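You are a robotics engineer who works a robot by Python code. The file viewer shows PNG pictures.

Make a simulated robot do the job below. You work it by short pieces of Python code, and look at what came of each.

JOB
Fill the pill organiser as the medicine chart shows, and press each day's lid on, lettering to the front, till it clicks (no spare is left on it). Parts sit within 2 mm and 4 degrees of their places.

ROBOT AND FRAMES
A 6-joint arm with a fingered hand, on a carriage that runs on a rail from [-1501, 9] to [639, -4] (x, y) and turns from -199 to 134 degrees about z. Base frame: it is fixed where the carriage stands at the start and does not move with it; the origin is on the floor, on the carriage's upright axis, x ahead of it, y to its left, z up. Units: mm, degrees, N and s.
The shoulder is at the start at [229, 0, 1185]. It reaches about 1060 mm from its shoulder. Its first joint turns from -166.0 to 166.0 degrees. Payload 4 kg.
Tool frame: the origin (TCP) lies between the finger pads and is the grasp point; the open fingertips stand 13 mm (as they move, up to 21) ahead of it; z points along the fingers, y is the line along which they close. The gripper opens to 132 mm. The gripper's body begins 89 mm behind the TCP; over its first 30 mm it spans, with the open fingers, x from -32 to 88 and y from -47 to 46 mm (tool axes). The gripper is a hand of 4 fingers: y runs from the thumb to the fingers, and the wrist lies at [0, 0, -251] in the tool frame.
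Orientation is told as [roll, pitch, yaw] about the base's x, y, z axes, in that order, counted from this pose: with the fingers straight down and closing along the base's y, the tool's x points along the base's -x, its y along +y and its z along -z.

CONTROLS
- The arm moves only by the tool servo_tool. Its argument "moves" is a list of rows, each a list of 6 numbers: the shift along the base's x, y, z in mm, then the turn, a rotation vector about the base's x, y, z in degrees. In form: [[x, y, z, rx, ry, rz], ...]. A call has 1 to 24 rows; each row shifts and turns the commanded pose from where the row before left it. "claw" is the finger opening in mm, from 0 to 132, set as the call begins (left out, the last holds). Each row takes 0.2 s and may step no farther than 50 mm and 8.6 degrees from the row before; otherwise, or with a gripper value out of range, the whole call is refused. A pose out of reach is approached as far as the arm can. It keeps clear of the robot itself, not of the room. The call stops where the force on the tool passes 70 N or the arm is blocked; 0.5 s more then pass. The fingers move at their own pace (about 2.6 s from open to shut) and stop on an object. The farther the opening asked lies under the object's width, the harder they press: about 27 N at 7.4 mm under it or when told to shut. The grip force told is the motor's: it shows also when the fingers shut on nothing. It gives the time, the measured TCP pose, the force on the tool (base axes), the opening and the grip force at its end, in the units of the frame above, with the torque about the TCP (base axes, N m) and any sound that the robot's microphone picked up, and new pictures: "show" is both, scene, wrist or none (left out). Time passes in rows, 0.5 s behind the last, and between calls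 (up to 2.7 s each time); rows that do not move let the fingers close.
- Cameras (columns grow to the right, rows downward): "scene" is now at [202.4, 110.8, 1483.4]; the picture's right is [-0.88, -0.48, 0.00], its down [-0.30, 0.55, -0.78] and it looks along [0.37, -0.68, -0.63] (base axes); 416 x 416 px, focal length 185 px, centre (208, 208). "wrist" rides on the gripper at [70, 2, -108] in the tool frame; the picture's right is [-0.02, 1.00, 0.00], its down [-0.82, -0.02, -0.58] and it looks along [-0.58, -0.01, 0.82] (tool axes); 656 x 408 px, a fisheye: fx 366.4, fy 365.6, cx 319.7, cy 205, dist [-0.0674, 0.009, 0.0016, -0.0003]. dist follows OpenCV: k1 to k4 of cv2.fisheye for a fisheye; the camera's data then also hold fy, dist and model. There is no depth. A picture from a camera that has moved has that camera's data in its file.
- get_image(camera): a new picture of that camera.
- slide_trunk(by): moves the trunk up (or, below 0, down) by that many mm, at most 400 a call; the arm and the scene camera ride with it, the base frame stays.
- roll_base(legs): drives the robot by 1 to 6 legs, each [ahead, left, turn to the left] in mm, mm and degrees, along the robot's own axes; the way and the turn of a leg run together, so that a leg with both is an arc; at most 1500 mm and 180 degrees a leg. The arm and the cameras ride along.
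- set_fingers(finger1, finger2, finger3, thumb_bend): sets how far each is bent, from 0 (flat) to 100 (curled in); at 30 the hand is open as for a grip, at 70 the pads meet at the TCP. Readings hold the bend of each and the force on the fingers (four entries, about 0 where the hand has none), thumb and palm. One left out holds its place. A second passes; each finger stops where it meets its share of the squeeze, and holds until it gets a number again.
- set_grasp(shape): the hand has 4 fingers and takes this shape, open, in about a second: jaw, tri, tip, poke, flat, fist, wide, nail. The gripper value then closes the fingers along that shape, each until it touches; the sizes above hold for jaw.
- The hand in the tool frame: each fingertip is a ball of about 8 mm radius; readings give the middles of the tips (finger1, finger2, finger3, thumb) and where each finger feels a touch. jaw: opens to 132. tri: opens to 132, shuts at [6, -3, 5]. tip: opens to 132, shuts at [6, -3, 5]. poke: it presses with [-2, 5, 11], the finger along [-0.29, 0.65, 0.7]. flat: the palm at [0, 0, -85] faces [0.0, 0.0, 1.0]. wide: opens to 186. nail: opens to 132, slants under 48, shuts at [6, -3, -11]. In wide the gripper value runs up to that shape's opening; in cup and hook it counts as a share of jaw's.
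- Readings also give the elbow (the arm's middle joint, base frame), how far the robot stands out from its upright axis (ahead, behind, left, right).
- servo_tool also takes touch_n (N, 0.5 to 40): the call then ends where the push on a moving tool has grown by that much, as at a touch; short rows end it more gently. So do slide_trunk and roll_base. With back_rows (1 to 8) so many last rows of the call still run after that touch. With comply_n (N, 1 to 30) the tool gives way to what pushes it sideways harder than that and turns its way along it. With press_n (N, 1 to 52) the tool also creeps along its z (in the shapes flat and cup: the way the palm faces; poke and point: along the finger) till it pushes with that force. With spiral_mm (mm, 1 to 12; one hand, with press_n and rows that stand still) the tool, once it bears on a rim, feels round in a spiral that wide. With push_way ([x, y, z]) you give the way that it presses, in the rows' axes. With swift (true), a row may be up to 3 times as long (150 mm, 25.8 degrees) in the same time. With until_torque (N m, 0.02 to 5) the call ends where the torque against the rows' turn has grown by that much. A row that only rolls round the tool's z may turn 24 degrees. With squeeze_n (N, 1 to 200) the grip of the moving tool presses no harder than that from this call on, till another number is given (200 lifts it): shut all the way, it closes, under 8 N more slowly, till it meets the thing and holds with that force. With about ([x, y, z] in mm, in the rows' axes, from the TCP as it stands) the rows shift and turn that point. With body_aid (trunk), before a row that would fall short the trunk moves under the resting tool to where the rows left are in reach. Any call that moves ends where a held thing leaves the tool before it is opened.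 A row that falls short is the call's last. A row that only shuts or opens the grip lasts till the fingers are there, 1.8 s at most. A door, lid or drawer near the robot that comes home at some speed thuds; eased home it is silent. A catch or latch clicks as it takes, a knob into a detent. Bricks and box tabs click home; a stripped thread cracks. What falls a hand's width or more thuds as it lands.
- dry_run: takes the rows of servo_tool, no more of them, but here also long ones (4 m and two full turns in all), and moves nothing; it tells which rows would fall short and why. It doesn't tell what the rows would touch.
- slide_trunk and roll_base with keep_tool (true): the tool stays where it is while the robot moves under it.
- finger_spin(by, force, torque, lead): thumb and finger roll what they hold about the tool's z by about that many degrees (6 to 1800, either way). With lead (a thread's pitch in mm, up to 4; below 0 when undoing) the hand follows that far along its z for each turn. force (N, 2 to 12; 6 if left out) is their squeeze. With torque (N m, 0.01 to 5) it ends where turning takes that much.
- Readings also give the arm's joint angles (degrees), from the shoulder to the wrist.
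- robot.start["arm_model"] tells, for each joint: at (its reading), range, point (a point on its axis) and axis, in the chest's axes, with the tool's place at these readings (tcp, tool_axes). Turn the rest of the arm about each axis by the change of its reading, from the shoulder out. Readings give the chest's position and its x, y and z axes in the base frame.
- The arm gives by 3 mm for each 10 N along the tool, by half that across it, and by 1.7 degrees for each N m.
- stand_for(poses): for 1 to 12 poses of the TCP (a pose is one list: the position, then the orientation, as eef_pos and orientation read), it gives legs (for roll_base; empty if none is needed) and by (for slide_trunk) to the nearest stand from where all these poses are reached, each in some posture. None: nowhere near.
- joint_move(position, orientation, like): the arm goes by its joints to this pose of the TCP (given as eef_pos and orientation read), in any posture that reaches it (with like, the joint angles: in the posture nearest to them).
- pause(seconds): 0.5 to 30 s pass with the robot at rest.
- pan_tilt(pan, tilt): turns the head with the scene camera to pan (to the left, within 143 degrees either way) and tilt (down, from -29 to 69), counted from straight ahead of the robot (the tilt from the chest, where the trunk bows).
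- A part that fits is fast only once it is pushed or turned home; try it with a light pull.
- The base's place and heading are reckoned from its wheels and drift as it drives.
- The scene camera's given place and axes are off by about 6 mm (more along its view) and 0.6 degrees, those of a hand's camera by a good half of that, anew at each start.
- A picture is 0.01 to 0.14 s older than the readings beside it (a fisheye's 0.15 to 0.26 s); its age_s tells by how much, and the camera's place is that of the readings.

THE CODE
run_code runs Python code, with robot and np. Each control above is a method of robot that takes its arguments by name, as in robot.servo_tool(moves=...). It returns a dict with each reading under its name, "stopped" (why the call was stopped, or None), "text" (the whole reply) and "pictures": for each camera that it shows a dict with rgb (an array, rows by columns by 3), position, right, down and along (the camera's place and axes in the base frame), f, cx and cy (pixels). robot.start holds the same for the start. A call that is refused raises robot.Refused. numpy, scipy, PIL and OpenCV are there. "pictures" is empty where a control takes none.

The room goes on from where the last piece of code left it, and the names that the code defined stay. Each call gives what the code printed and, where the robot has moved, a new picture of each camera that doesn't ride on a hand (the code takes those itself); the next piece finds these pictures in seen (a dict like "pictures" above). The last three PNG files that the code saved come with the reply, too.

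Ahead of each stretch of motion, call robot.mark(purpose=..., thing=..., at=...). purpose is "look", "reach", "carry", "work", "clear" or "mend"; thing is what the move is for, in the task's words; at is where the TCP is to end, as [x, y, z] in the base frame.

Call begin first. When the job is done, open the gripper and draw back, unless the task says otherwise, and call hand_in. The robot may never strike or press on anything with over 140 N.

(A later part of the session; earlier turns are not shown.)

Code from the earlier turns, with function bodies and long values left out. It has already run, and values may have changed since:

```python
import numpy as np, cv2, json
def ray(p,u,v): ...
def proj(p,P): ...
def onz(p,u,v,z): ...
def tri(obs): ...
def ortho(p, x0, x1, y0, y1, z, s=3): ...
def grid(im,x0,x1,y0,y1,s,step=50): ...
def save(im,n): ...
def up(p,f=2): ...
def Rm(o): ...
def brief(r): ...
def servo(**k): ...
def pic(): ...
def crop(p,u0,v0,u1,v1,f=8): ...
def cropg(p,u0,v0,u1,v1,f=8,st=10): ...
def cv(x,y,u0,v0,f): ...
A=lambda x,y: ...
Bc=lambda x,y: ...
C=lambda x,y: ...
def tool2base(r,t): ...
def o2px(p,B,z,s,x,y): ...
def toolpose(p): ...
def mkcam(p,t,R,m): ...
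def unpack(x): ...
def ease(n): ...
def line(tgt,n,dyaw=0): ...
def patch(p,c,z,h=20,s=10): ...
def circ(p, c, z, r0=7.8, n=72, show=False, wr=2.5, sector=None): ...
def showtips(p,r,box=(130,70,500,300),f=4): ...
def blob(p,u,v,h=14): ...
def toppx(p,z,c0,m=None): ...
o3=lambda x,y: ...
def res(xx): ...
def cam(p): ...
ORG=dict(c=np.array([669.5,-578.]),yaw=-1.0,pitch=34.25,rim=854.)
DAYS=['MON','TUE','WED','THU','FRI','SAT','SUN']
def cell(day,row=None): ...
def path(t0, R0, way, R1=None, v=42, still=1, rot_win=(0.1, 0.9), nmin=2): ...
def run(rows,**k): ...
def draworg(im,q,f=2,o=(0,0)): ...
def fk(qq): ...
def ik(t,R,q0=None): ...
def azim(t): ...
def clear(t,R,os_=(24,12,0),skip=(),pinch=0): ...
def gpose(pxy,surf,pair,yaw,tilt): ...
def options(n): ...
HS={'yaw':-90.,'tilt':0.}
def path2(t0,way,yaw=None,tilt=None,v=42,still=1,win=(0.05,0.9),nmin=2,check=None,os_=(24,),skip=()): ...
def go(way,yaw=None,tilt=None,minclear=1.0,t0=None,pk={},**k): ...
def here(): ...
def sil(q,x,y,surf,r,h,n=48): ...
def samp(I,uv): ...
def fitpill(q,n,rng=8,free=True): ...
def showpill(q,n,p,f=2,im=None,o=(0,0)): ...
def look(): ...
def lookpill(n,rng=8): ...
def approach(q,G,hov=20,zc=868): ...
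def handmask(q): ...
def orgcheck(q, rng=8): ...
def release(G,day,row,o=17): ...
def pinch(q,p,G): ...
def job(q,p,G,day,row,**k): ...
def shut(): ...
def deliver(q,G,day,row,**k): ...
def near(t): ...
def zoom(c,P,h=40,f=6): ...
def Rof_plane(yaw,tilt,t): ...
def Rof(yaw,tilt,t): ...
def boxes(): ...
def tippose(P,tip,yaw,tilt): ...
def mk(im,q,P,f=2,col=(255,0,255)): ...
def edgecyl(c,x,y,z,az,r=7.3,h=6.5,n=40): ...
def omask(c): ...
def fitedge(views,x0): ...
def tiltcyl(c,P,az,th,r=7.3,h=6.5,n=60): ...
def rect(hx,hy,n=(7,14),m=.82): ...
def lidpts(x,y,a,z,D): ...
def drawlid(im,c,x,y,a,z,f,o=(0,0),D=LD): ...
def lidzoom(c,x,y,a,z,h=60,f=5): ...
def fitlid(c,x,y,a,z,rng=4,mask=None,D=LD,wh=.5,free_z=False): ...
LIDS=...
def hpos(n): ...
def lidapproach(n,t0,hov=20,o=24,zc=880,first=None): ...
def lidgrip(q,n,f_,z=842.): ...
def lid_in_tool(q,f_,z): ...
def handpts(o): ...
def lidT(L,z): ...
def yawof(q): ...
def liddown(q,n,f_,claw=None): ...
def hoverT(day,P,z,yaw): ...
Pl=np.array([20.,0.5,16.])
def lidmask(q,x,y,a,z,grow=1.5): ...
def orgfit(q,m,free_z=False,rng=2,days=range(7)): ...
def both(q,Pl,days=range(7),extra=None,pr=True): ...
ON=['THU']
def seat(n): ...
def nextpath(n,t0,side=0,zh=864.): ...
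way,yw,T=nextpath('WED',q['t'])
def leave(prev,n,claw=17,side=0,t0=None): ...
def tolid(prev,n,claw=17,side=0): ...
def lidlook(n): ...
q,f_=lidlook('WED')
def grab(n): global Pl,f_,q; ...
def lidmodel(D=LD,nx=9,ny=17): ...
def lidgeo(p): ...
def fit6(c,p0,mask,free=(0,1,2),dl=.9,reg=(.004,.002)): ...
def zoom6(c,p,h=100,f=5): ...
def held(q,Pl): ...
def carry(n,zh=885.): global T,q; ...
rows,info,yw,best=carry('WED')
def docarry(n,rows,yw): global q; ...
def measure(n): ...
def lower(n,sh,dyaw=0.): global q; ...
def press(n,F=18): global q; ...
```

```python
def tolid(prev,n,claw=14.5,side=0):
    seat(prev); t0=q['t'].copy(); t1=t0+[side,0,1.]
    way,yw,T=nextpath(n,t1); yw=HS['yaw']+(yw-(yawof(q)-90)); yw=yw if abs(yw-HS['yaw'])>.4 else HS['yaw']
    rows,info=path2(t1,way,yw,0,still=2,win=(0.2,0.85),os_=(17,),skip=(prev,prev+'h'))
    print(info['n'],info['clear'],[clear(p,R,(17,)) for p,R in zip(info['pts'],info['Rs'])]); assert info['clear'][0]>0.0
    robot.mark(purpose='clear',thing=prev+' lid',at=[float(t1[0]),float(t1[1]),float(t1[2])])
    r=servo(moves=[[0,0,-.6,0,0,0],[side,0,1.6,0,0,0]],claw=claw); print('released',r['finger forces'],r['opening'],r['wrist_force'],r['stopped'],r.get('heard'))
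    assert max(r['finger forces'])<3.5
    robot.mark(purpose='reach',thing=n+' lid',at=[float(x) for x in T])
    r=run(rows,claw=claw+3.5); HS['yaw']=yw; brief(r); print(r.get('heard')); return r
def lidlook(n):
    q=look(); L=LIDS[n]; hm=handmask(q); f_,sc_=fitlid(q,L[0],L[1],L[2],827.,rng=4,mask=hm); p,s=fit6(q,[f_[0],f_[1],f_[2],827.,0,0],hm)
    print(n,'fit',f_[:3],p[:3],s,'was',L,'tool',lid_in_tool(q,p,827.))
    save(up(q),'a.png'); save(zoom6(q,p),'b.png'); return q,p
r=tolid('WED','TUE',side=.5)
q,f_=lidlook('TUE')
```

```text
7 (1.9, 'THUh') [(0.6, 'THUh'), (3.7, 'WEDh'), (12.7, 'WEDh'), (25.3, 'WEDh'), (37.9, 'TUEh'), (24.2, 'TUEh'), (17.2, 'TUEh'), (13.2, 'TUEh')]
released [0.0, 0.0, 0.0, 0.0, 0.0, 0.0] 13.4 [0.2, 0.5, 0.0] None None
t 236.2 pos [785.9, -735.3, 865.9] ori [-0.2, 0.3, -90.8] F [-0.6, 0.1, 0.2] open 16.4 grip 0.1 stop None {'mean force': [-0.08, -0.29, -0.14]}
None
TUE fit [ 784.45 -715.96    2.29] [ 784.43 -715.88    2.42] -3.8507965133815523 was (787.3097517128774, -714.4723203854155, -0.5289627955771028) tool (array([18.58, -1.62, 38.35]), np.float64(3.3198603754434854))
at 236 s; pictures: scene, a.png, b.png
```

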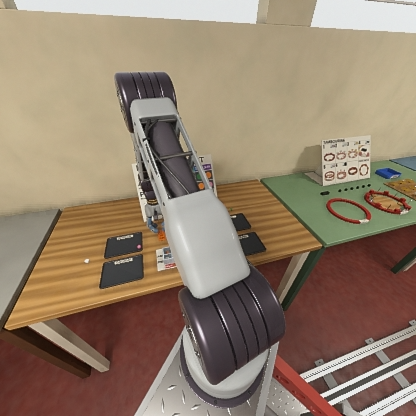

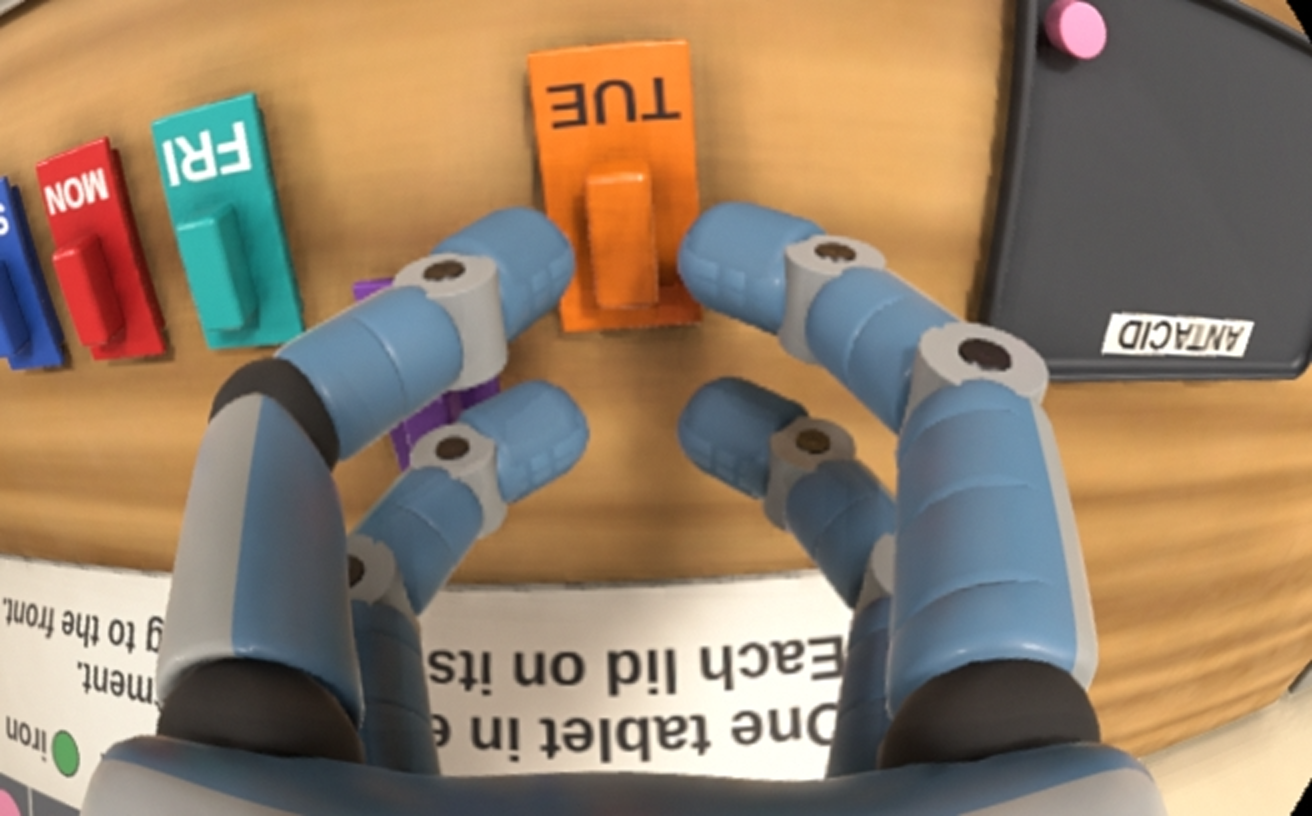

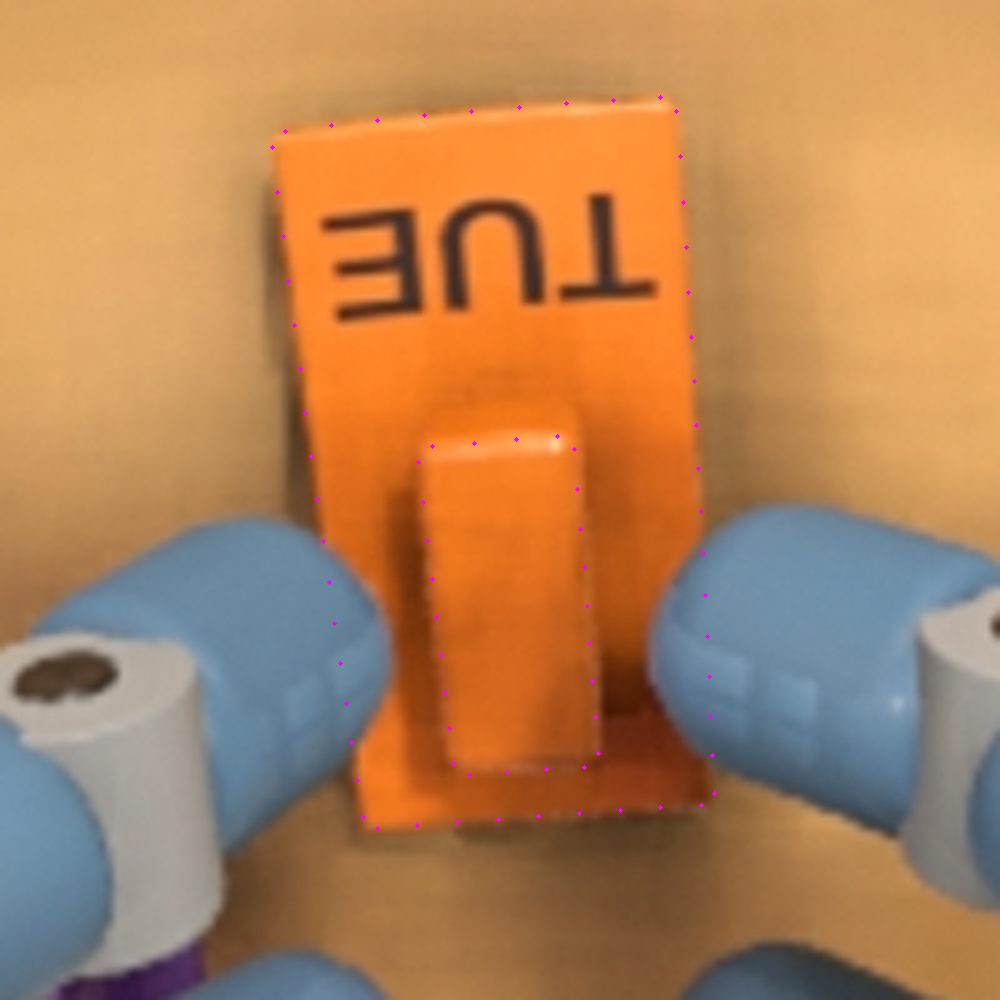

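```python
def grab(n):
    global q,f_,Pl
    Tg=lidT(f_,842.5); print('clear at grip',clear(Tg,Rof(f_[2]-90,0,Tg),(17,7),skip=(n,n+'h')))
    r=liddown(q,n,f_)
    z=r['eef_pos'][2]
    assert z<846.5, z
    r=servo(moves=[[0]*6]*3,claw=0,squeeze_n=12); brief(r); print(r['finger forces'],r['fingertips'],r['touch'])
    q=look(); L=LIDS[n]; hm=handmask(q); f_,sc_=fitlid(q,L[0],L[1],L[2],827.,rng=3,mask=hm); f_,s=fit6(q,[f_[0],f_[1],f_[2],827.,0,0],hm); P,dy=lid_in_tool(q,f_,827.); print('held',f_,s,P,dy)
    Pl=np.r_[P[:2],16.]
    save(up(q),'a.png'); save(zoom6(q,f_),'b.png'); return r
r=grab('TUE')
rows,info,yw,best=carry('TUE')
```

```text
clear at grip (11.0, 'SUN')
step [ -0.5   -1.03 -17.77] dyaw 3.3198603754434854
t 238.7 pos [786.9, -735.0, 844.1] ori [-0.1, 0.3, -87.7] F [-0.1, 0.8, -0.1] open 16.9 grip 0.1 stop stopped in row 8: the force on the tool changed by as much as was asked; the commanded pose now lies on the row's line, as far along as the tool got {}
[0.3, 0.0, 0.0, 0.0, 0.0, 0.1] [[14.7, 15.4, 14.1], None, None, None] [[17.6, 17.1, 5.4], [-17.9, 16.5, 5.1], [-18.5, -17.6, 4.9], [19.1, -17.4, 6.1]]
t 240.1 pos [787.0, -735.0, 844.0] ori [-0.1, 0.2, -87.7] F [0.3, 0.1, -0.2] open 8.0 grip 11.8 stop None {'mean force': [-0.12, 0.11, 0.21]}
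[9.5, 0.1, 0.0, 0.0, 9.5, 0.0] [[17.6, 11.0, 3.9], [-18.0, 6.2, 3.7], [-18.0, -4.2, 4.2], [18.8, -13.0, 3.5]] [[18.0, 5.3, 3.0], None, None, [19.5, -7.1, 4.0]]
held [ 785.27 -715.73    2.46  827.      0.      0.  ] -4.041421511107021 [19.86 -0.69 16.61] 0.2262199518113599
in hand [20.  -0.7 16. ] 0.18617261666096985 -3.9550281857415053
7 hand (10.6, 'WEDh') lid (15.0, 'WEDh') [ 737.16 -598.01  885.  ] -90.67138903956129
[[ 786.8 -735.6  843.5]
 [ 786.8 -735.6  853. ]
 [ 784.5 -729.2  876.3]
 [ 772.3 -695.4  894.9]
 [ 758.8 -658.   903.1]
 [ 745.  -619.7  903.9]
 [ 737.8 -599.9  894.2]
 [ 737.2 -598.   885. ]]
at 240 s; pictures: scene, a.png, b.png
```

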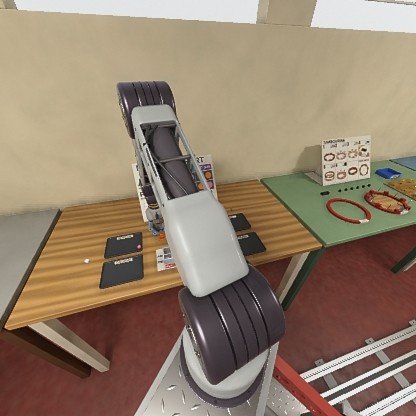

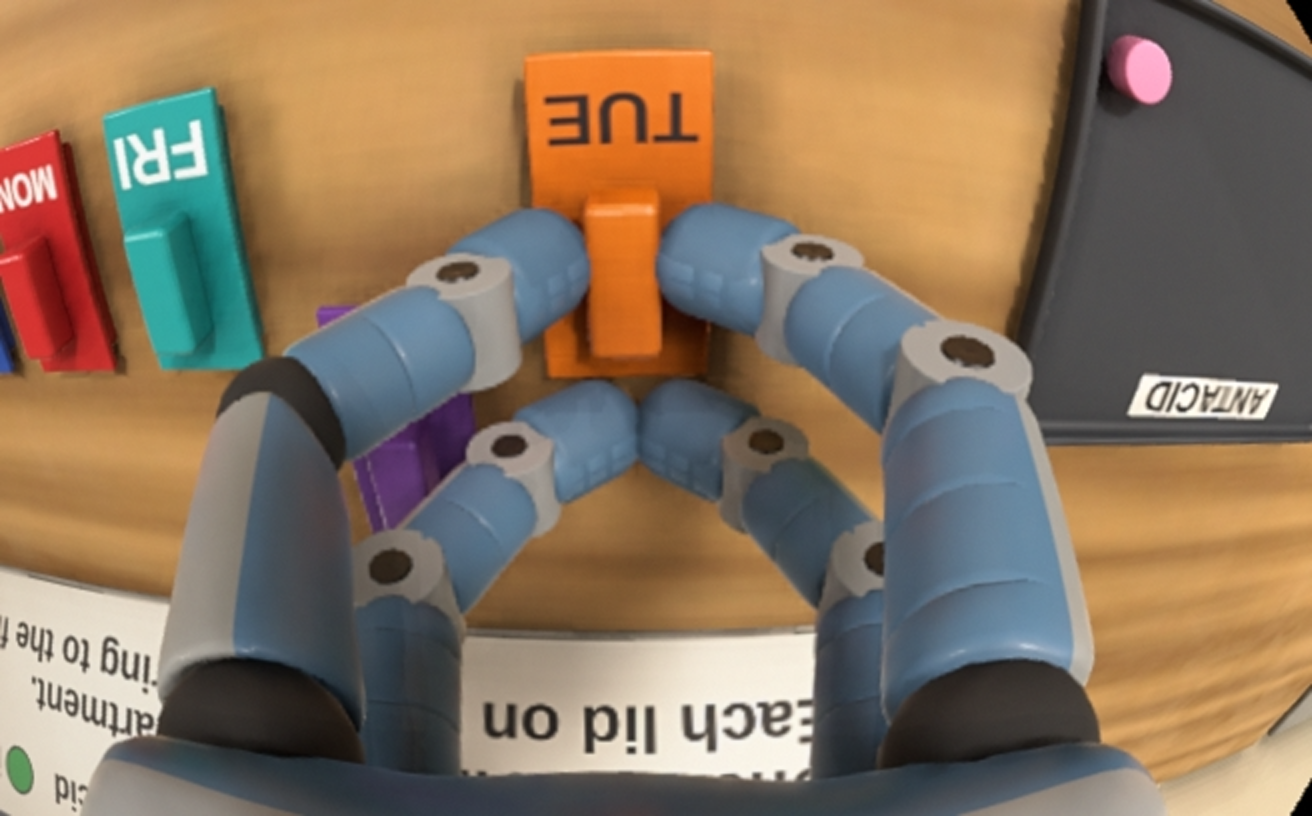

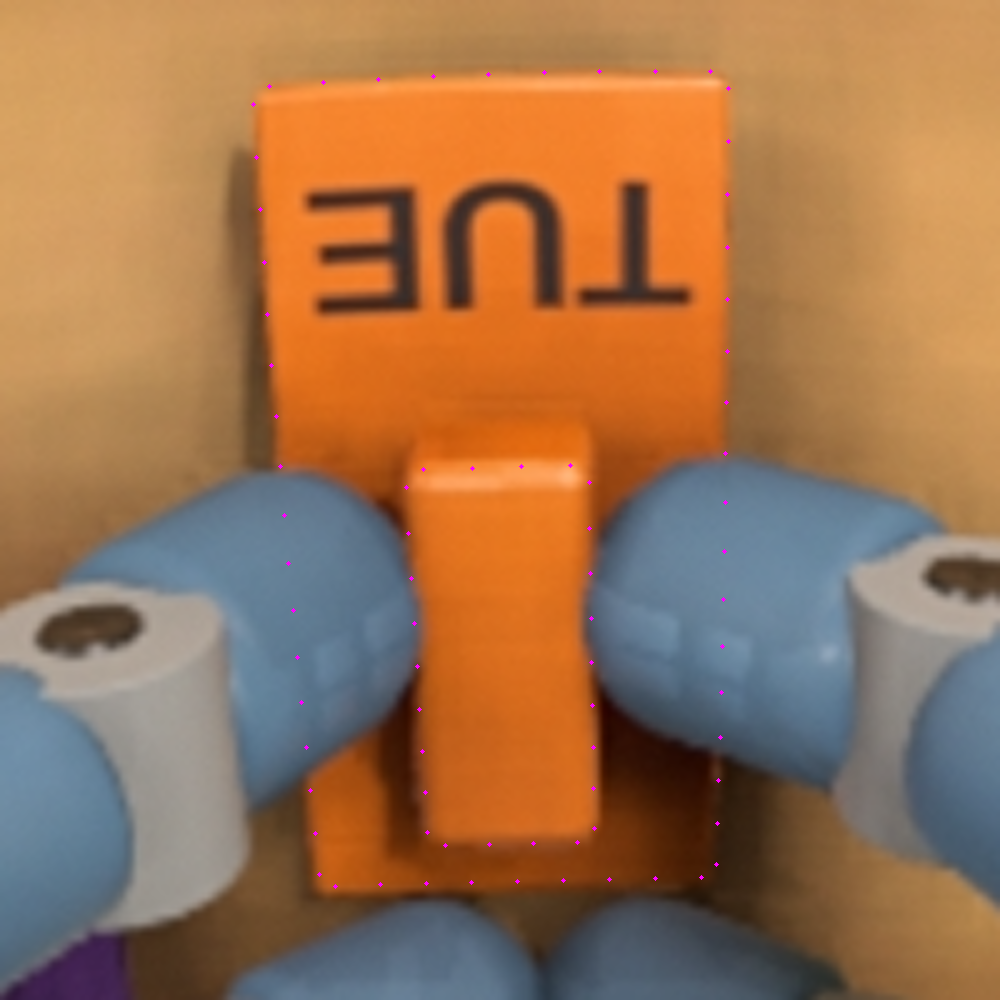

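```python
sh=docarry('TUE',rows,yw)
```

```text
t 242.1 pos [736.4, -596.4, 884.5] ori [0.3, 0.3, -90.5] F [-0.1, 0.0, -0.2] open 6.1 grip 12.5 stop None {'mean force': [0.34, 0.06, -0.08]}
[10.2, 0.0, 0.0, 0.1, 10.3, 0.1]
lid [ 736.43 -576.54   -0.54  868.08] -4.680656576156617 [19.87 -0.1  16.  ] 0.03180638111697698
org [ 667.28 -577.96   -0.73   -1.64] 65.65882110595703 189 -> shift [-0.86 -1.59] dyaw -0.18244583879329335
 by THU [ 668.63 -577.12   -0.96] -4.65 -> shift [ 0.69 -1.47]
 by WED [ 702.33 -577.48   -0.9 ] -5.37 -> shift [ 0.14 -1.39]
at 242 s; pictures: scene, a.png, b.png
```

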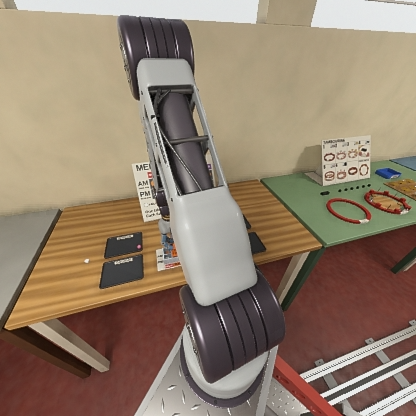

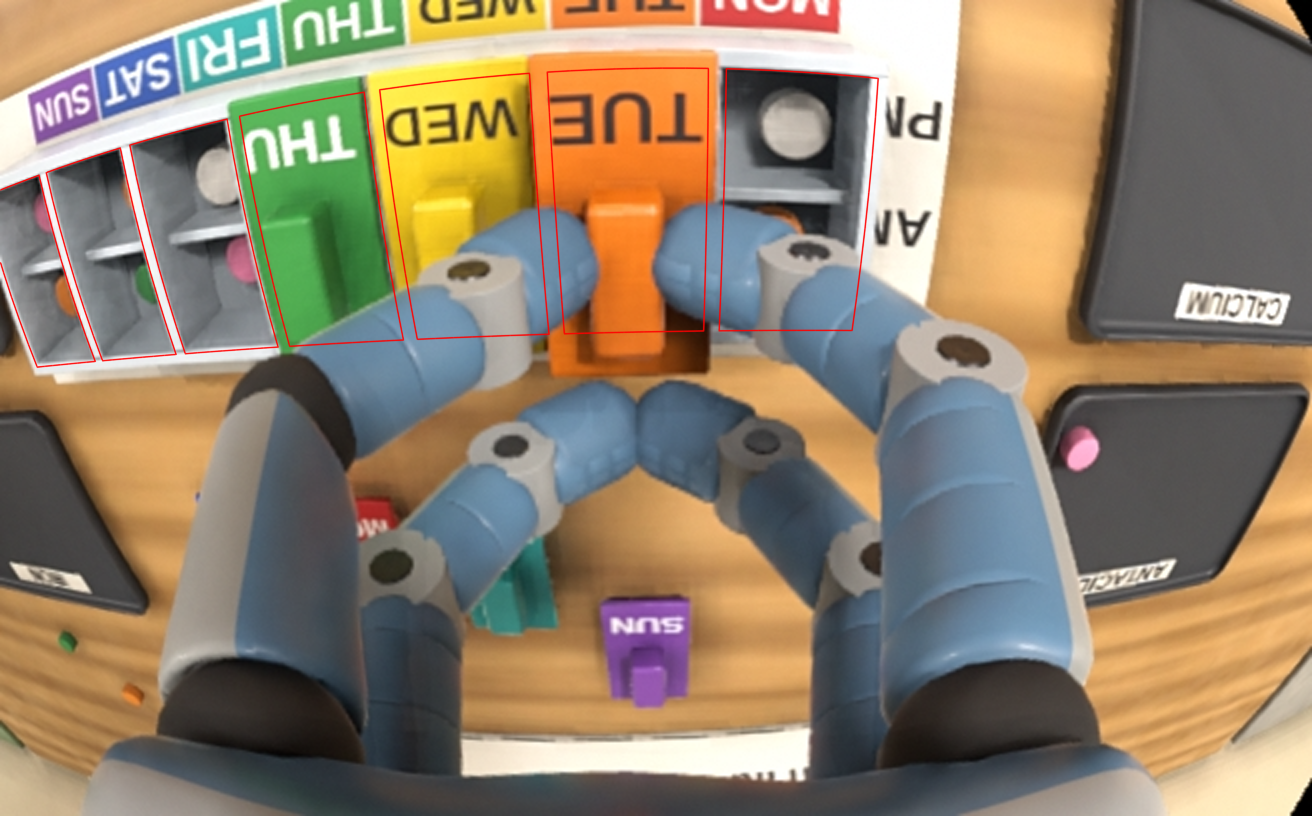

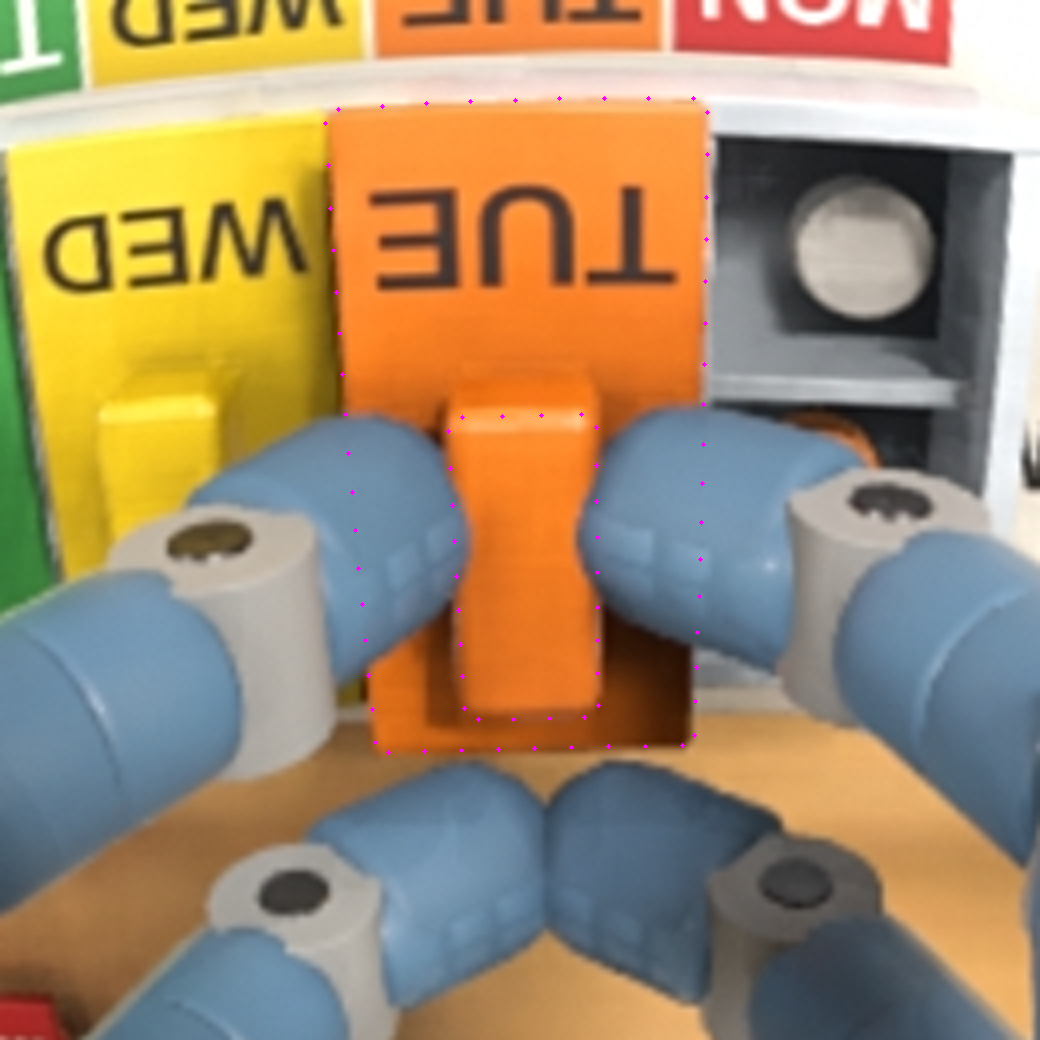

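```python
sh=lower('TUE',[-.3,-1.6])
```

```text
t 243.9 pos [736.7, -598.1, 876.0] ori [0.3, 0.3, -90.5] F [-0.6, 0.6, -0.7] open 6.1 grip 11.5 stop stopped in row 7: the force on the tool changed by as much as was asked; the commanded pose now lies on the row's line, as far along as the tool got {}
[10.5, 0.0, 0.1, 0.1, 10.4, 0.0] [[18.8, 5.6, 4.6], None, None, [19.0, -7.1, 4.8]] [0.02, -0.03, 0.01] None
[ 736.55 -598.46  876.05]
lid [ 736.53 -578.33   -1.08  860.13] -5.020342394499711 [20.06 -0.29 16.  ] -0.5216209540462172
org [ 668.37 -577.47   -0.76   -0.78] 65.1367416381836 177 -> shift [0.14 0.65] dyaw 0.3244205108352525
 by THU [ 669.13 -576.93   -1.11] -4.57 -> shift [1.09 0.5 ]
 by WED [ 702.89 -577.29   -0.92] -5.27 -> shift [0.61 0.59]
at 244 s; pictures: scene, a.png, b.png
```

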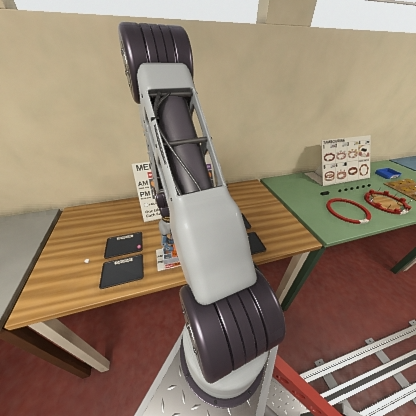

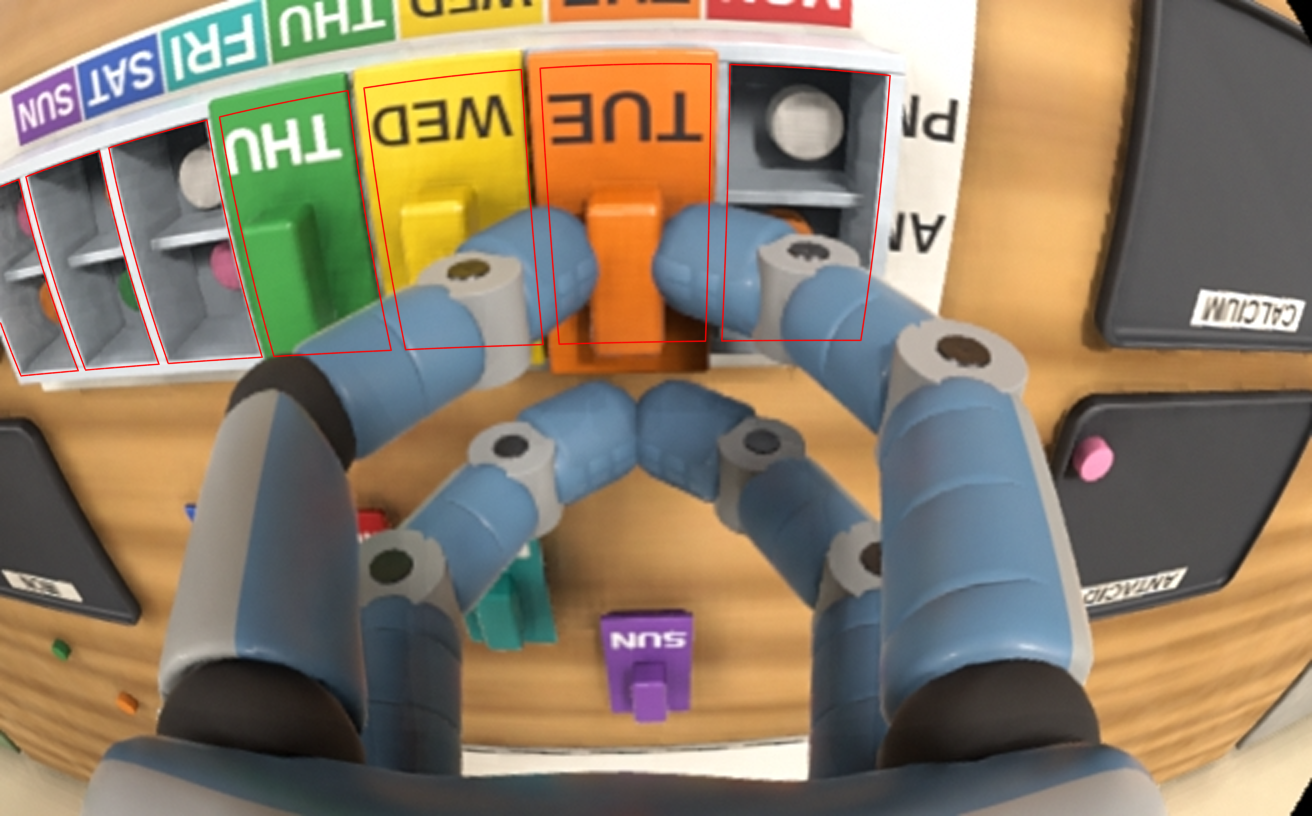

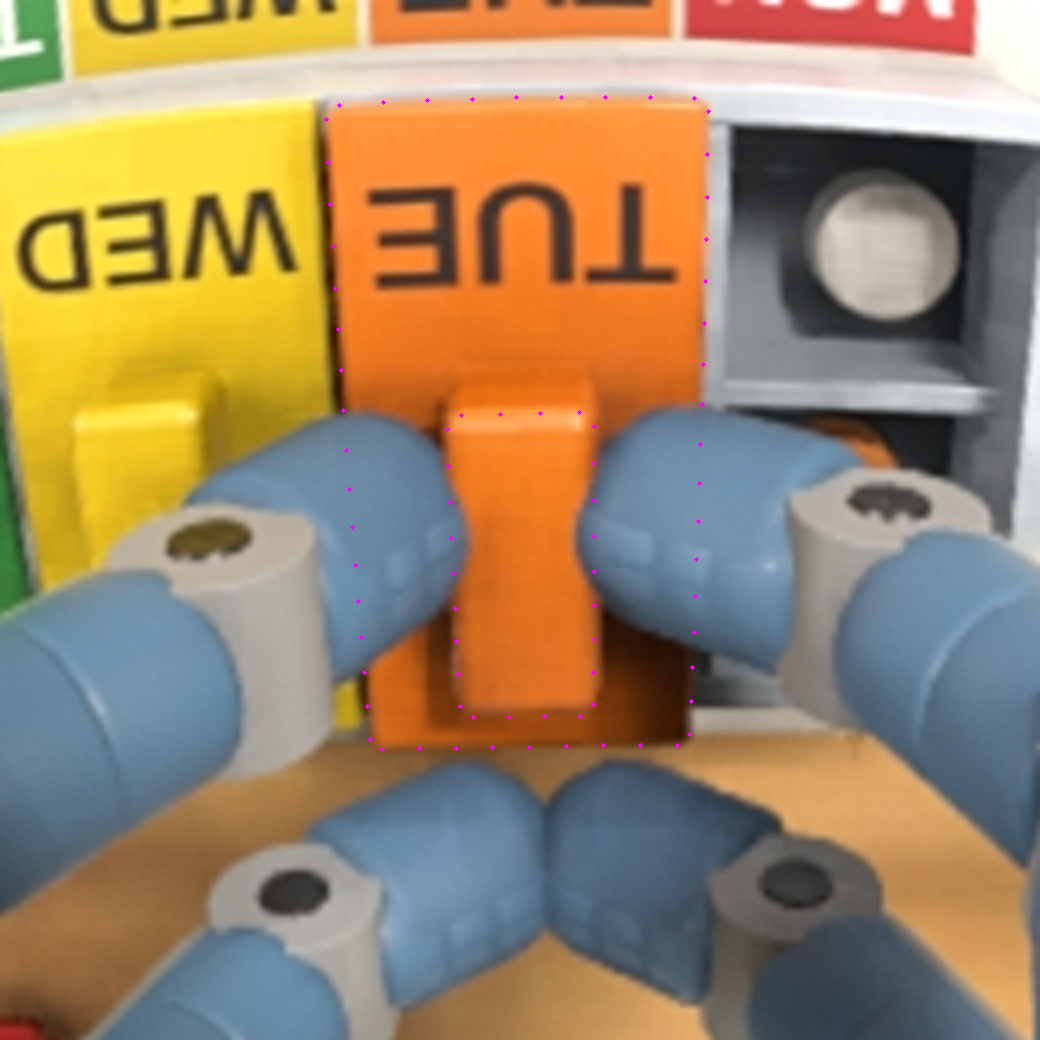

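```python
def nudge(n,sh):
    global q
    r=servo(moves=[[float(sh[0]),float(sh[1]),0,0,0,0]]+[[0,0,-1.2,0,0,0]]*4,touch_n=3)
    brief(r); print(r['finger forces'],r['touch'],r['moment'],r.get('heard')); q=look(); print(q['t']); return measure(n)
sh=nudge('TUE',[.4,.65])
```

```text
t 245.3 pos [735.6, -598.0, 873.8] ori [0.2, 0.3, -90.5] F [-0.2, -0.1, 1.0] open 6.1 grip 12.4 stop stopped in row 4: the force on the tool changed by as much as was asked; the commanded pose now lies on the row's line, as far along as the tool got {}
[10.7, 0.0, 0.0, 0.0, 10.7, 0.1] [[18.4, 6.2, 4.6], None, None, [18.7, -7.3, 5.6]] [0.0, 0.0, 0.01] None
[ 735.93 -598.81  874.08]
lid [ 736.   -578.67   -1.2   858.15] -5.116094522073236 [20.09 -0.19 16.  ] -0.6160707973174
org [ 667.8  -578.24   -0.93   -0.16] 65.50233459472656 178 -> shift [0.1  0.02] dyaw 0.2752236893460105
 by THU [ 668.21 -577.59   -0.91] -4.59 -> shift [0.7  0.18]
 by WED [ 702.08 -578.03   -1.05] -5.37 -> shift [0.32 0.19]
at 245 s; pictures: scene, a.png, b.png
```

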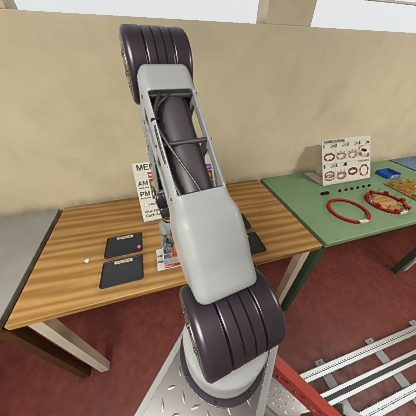

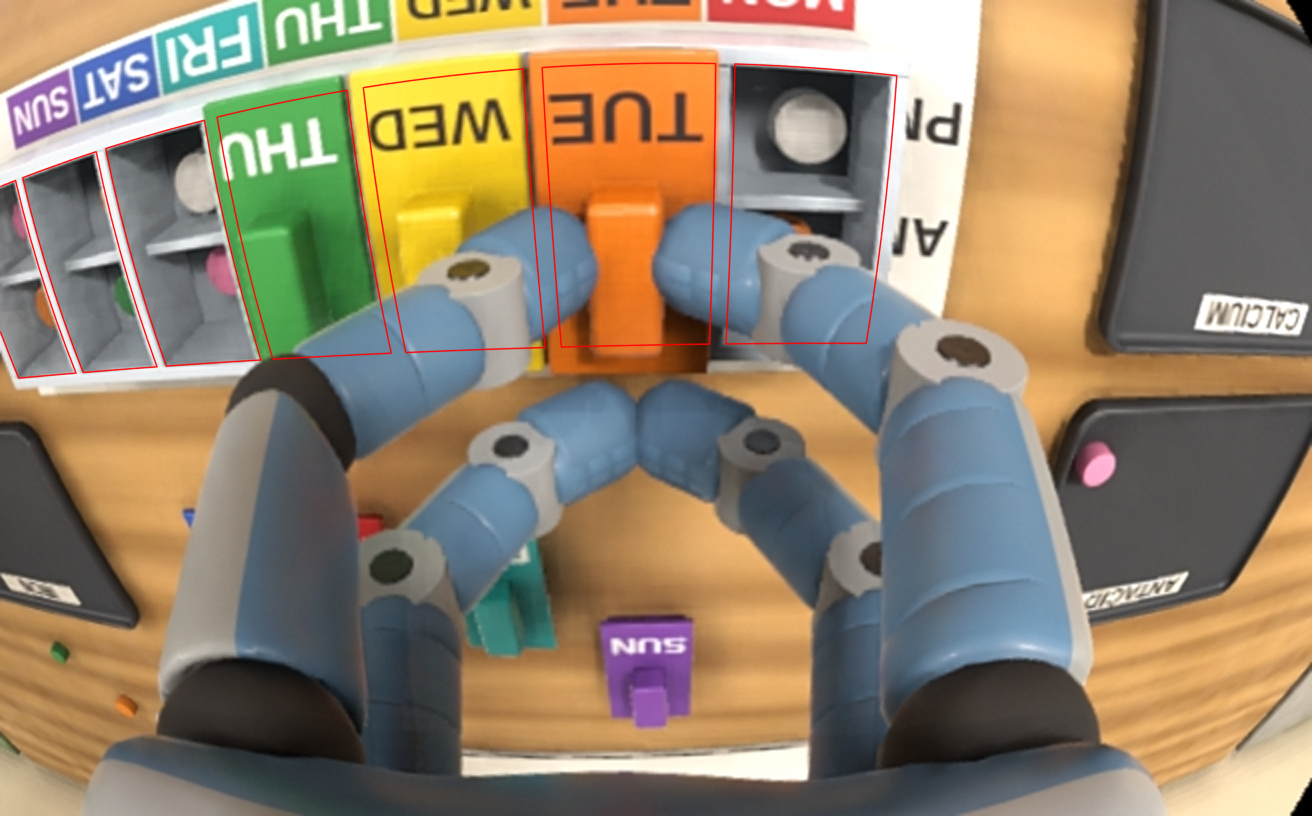

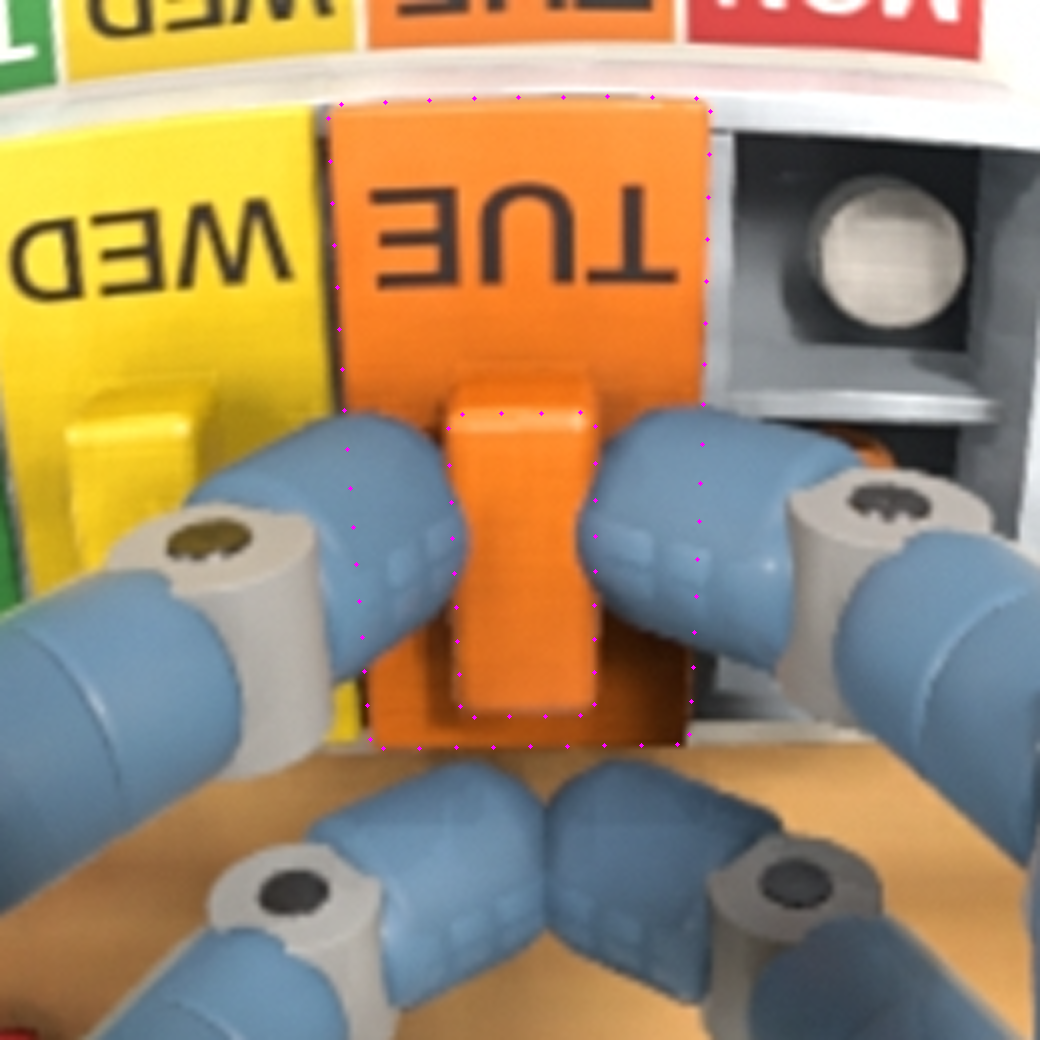

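```python
r=press('TUE')
```

```text
t 246.7 pos [735.9, -597.9, 872.5] ori [0.1, 0.7, -90.6] F [-0.3, 2.3, 17.5] open 7.5 grip 12.2 stop None {'mean force': [-0.96, 1.73, 14.2]}
heard snap [19.1, 0.0, 0.1, 0.0, 20.7, 0.1] [[18.9, 8.3, 8.5], None, None, [17.1, -9.3, 7.7]]
t 247.7 pos [736.1, -597.2, 873.2] ori [0.1, 0.2, -90.5] F [-0.6, -0.6, -2.3] open 6.9 grip 11.7 stop None {'mean force': [-1.01, -0.15, -2.19]}
pull 8.175 None [9.6, 0.0, 0.1, 0.0, 10.1, 0.0]
[ 736.44 -597.2   872.71]
lid [ 736.3  -577.14   -1.21  856.76] -5.0100909891746 [20.02 -0.37 16.  ] -0.6625257774959701
org [ 668.07 -577.35   -0.92   -0.34] 64.42982482910156 176 -> shift [ 0.06 -0.61] dyaw 0.2885763500728129
 by THU [ 668.55 -576.48   -1.22] -4.53 -> shift [ 0.75 -0.24]
 by WED [ 702.53 -576.82   -0.64] -5.23 -> shift [ 0.48 -0.13]
at 248 s; pictures: scene, a.png, b.png
```

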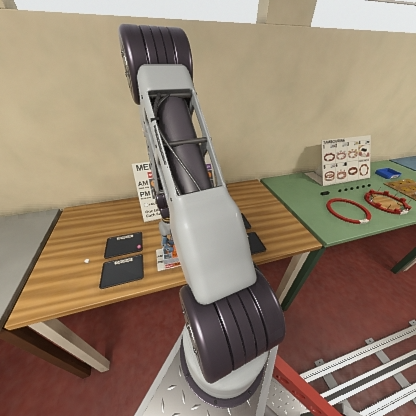

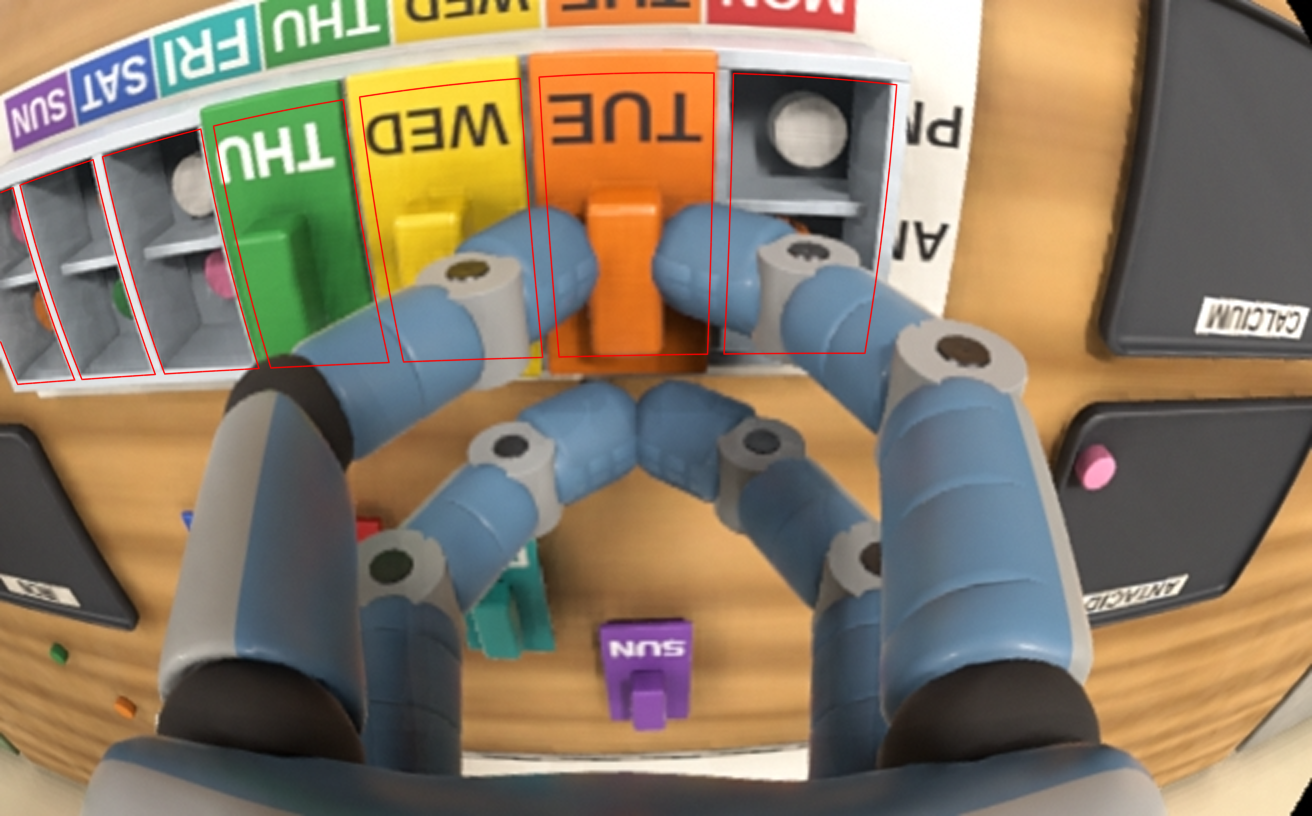

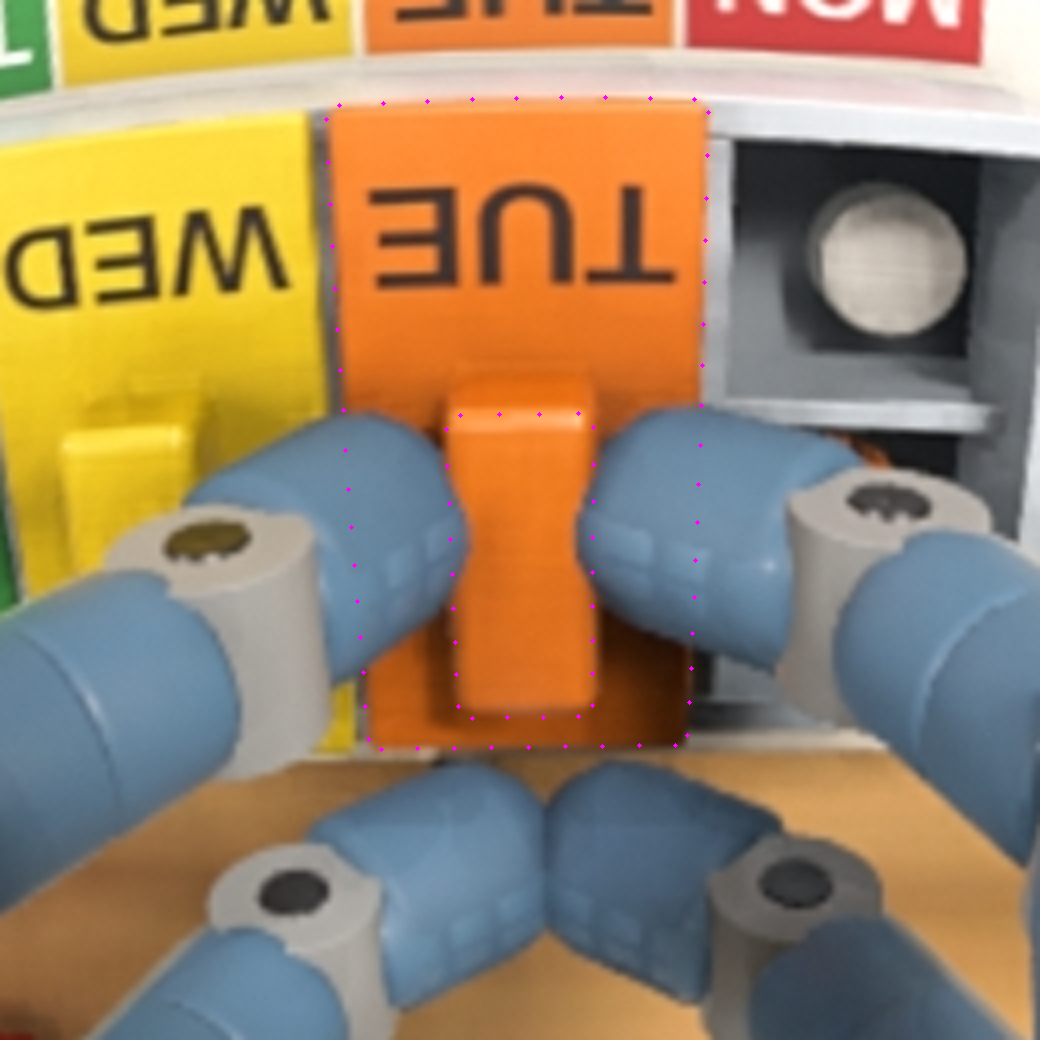

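```python
for k in ('MON','FRI','SAT','SUN'): LIDS[k]=(LIDS[k][0]-.4,LIDS[k][1]-2.,LIDS[k][2])
r=tolid('TUE','MON',side=.5)
q,f_=lidlook('MON')
```

```text
7 (1.5, 'WEDh') [(0.1, 'WEDh'), (4.0, 'TUEh'), (12.4, 'TUEh'), (25.3, 'WEDh'), (35.7, 'FRIh'), (24.0, 'MONh'), (17.2, 'MONh'), (13.2, 'MONh')]
released [0.0, 0.0, 0.0, 0.0, 0.1, 0.0] 14.9 [-0.9, -0.3, -0.1] None None
t 251.2 pos [637.3, -735.1, 864.4] ori [0.2, 0.3, -90.5] F [-0.9, -0.2, -0.1] open 17.8 grip 0.1 stop None {'mean force': [-0.22, 0.29, 0.15]}
None
MON fit [ 637.26 -714.94    0.07] [ 637.14 -714.99   -0.28] -4.298108274856823 was (637.2219647245813, -713.8387943998744, -0.20788870116911803) tool (array([19.9 , -0.35, 37.53]), np.float64(0.2825613066347532))
at 251 s; pictures: scene, a.png, b.png
```

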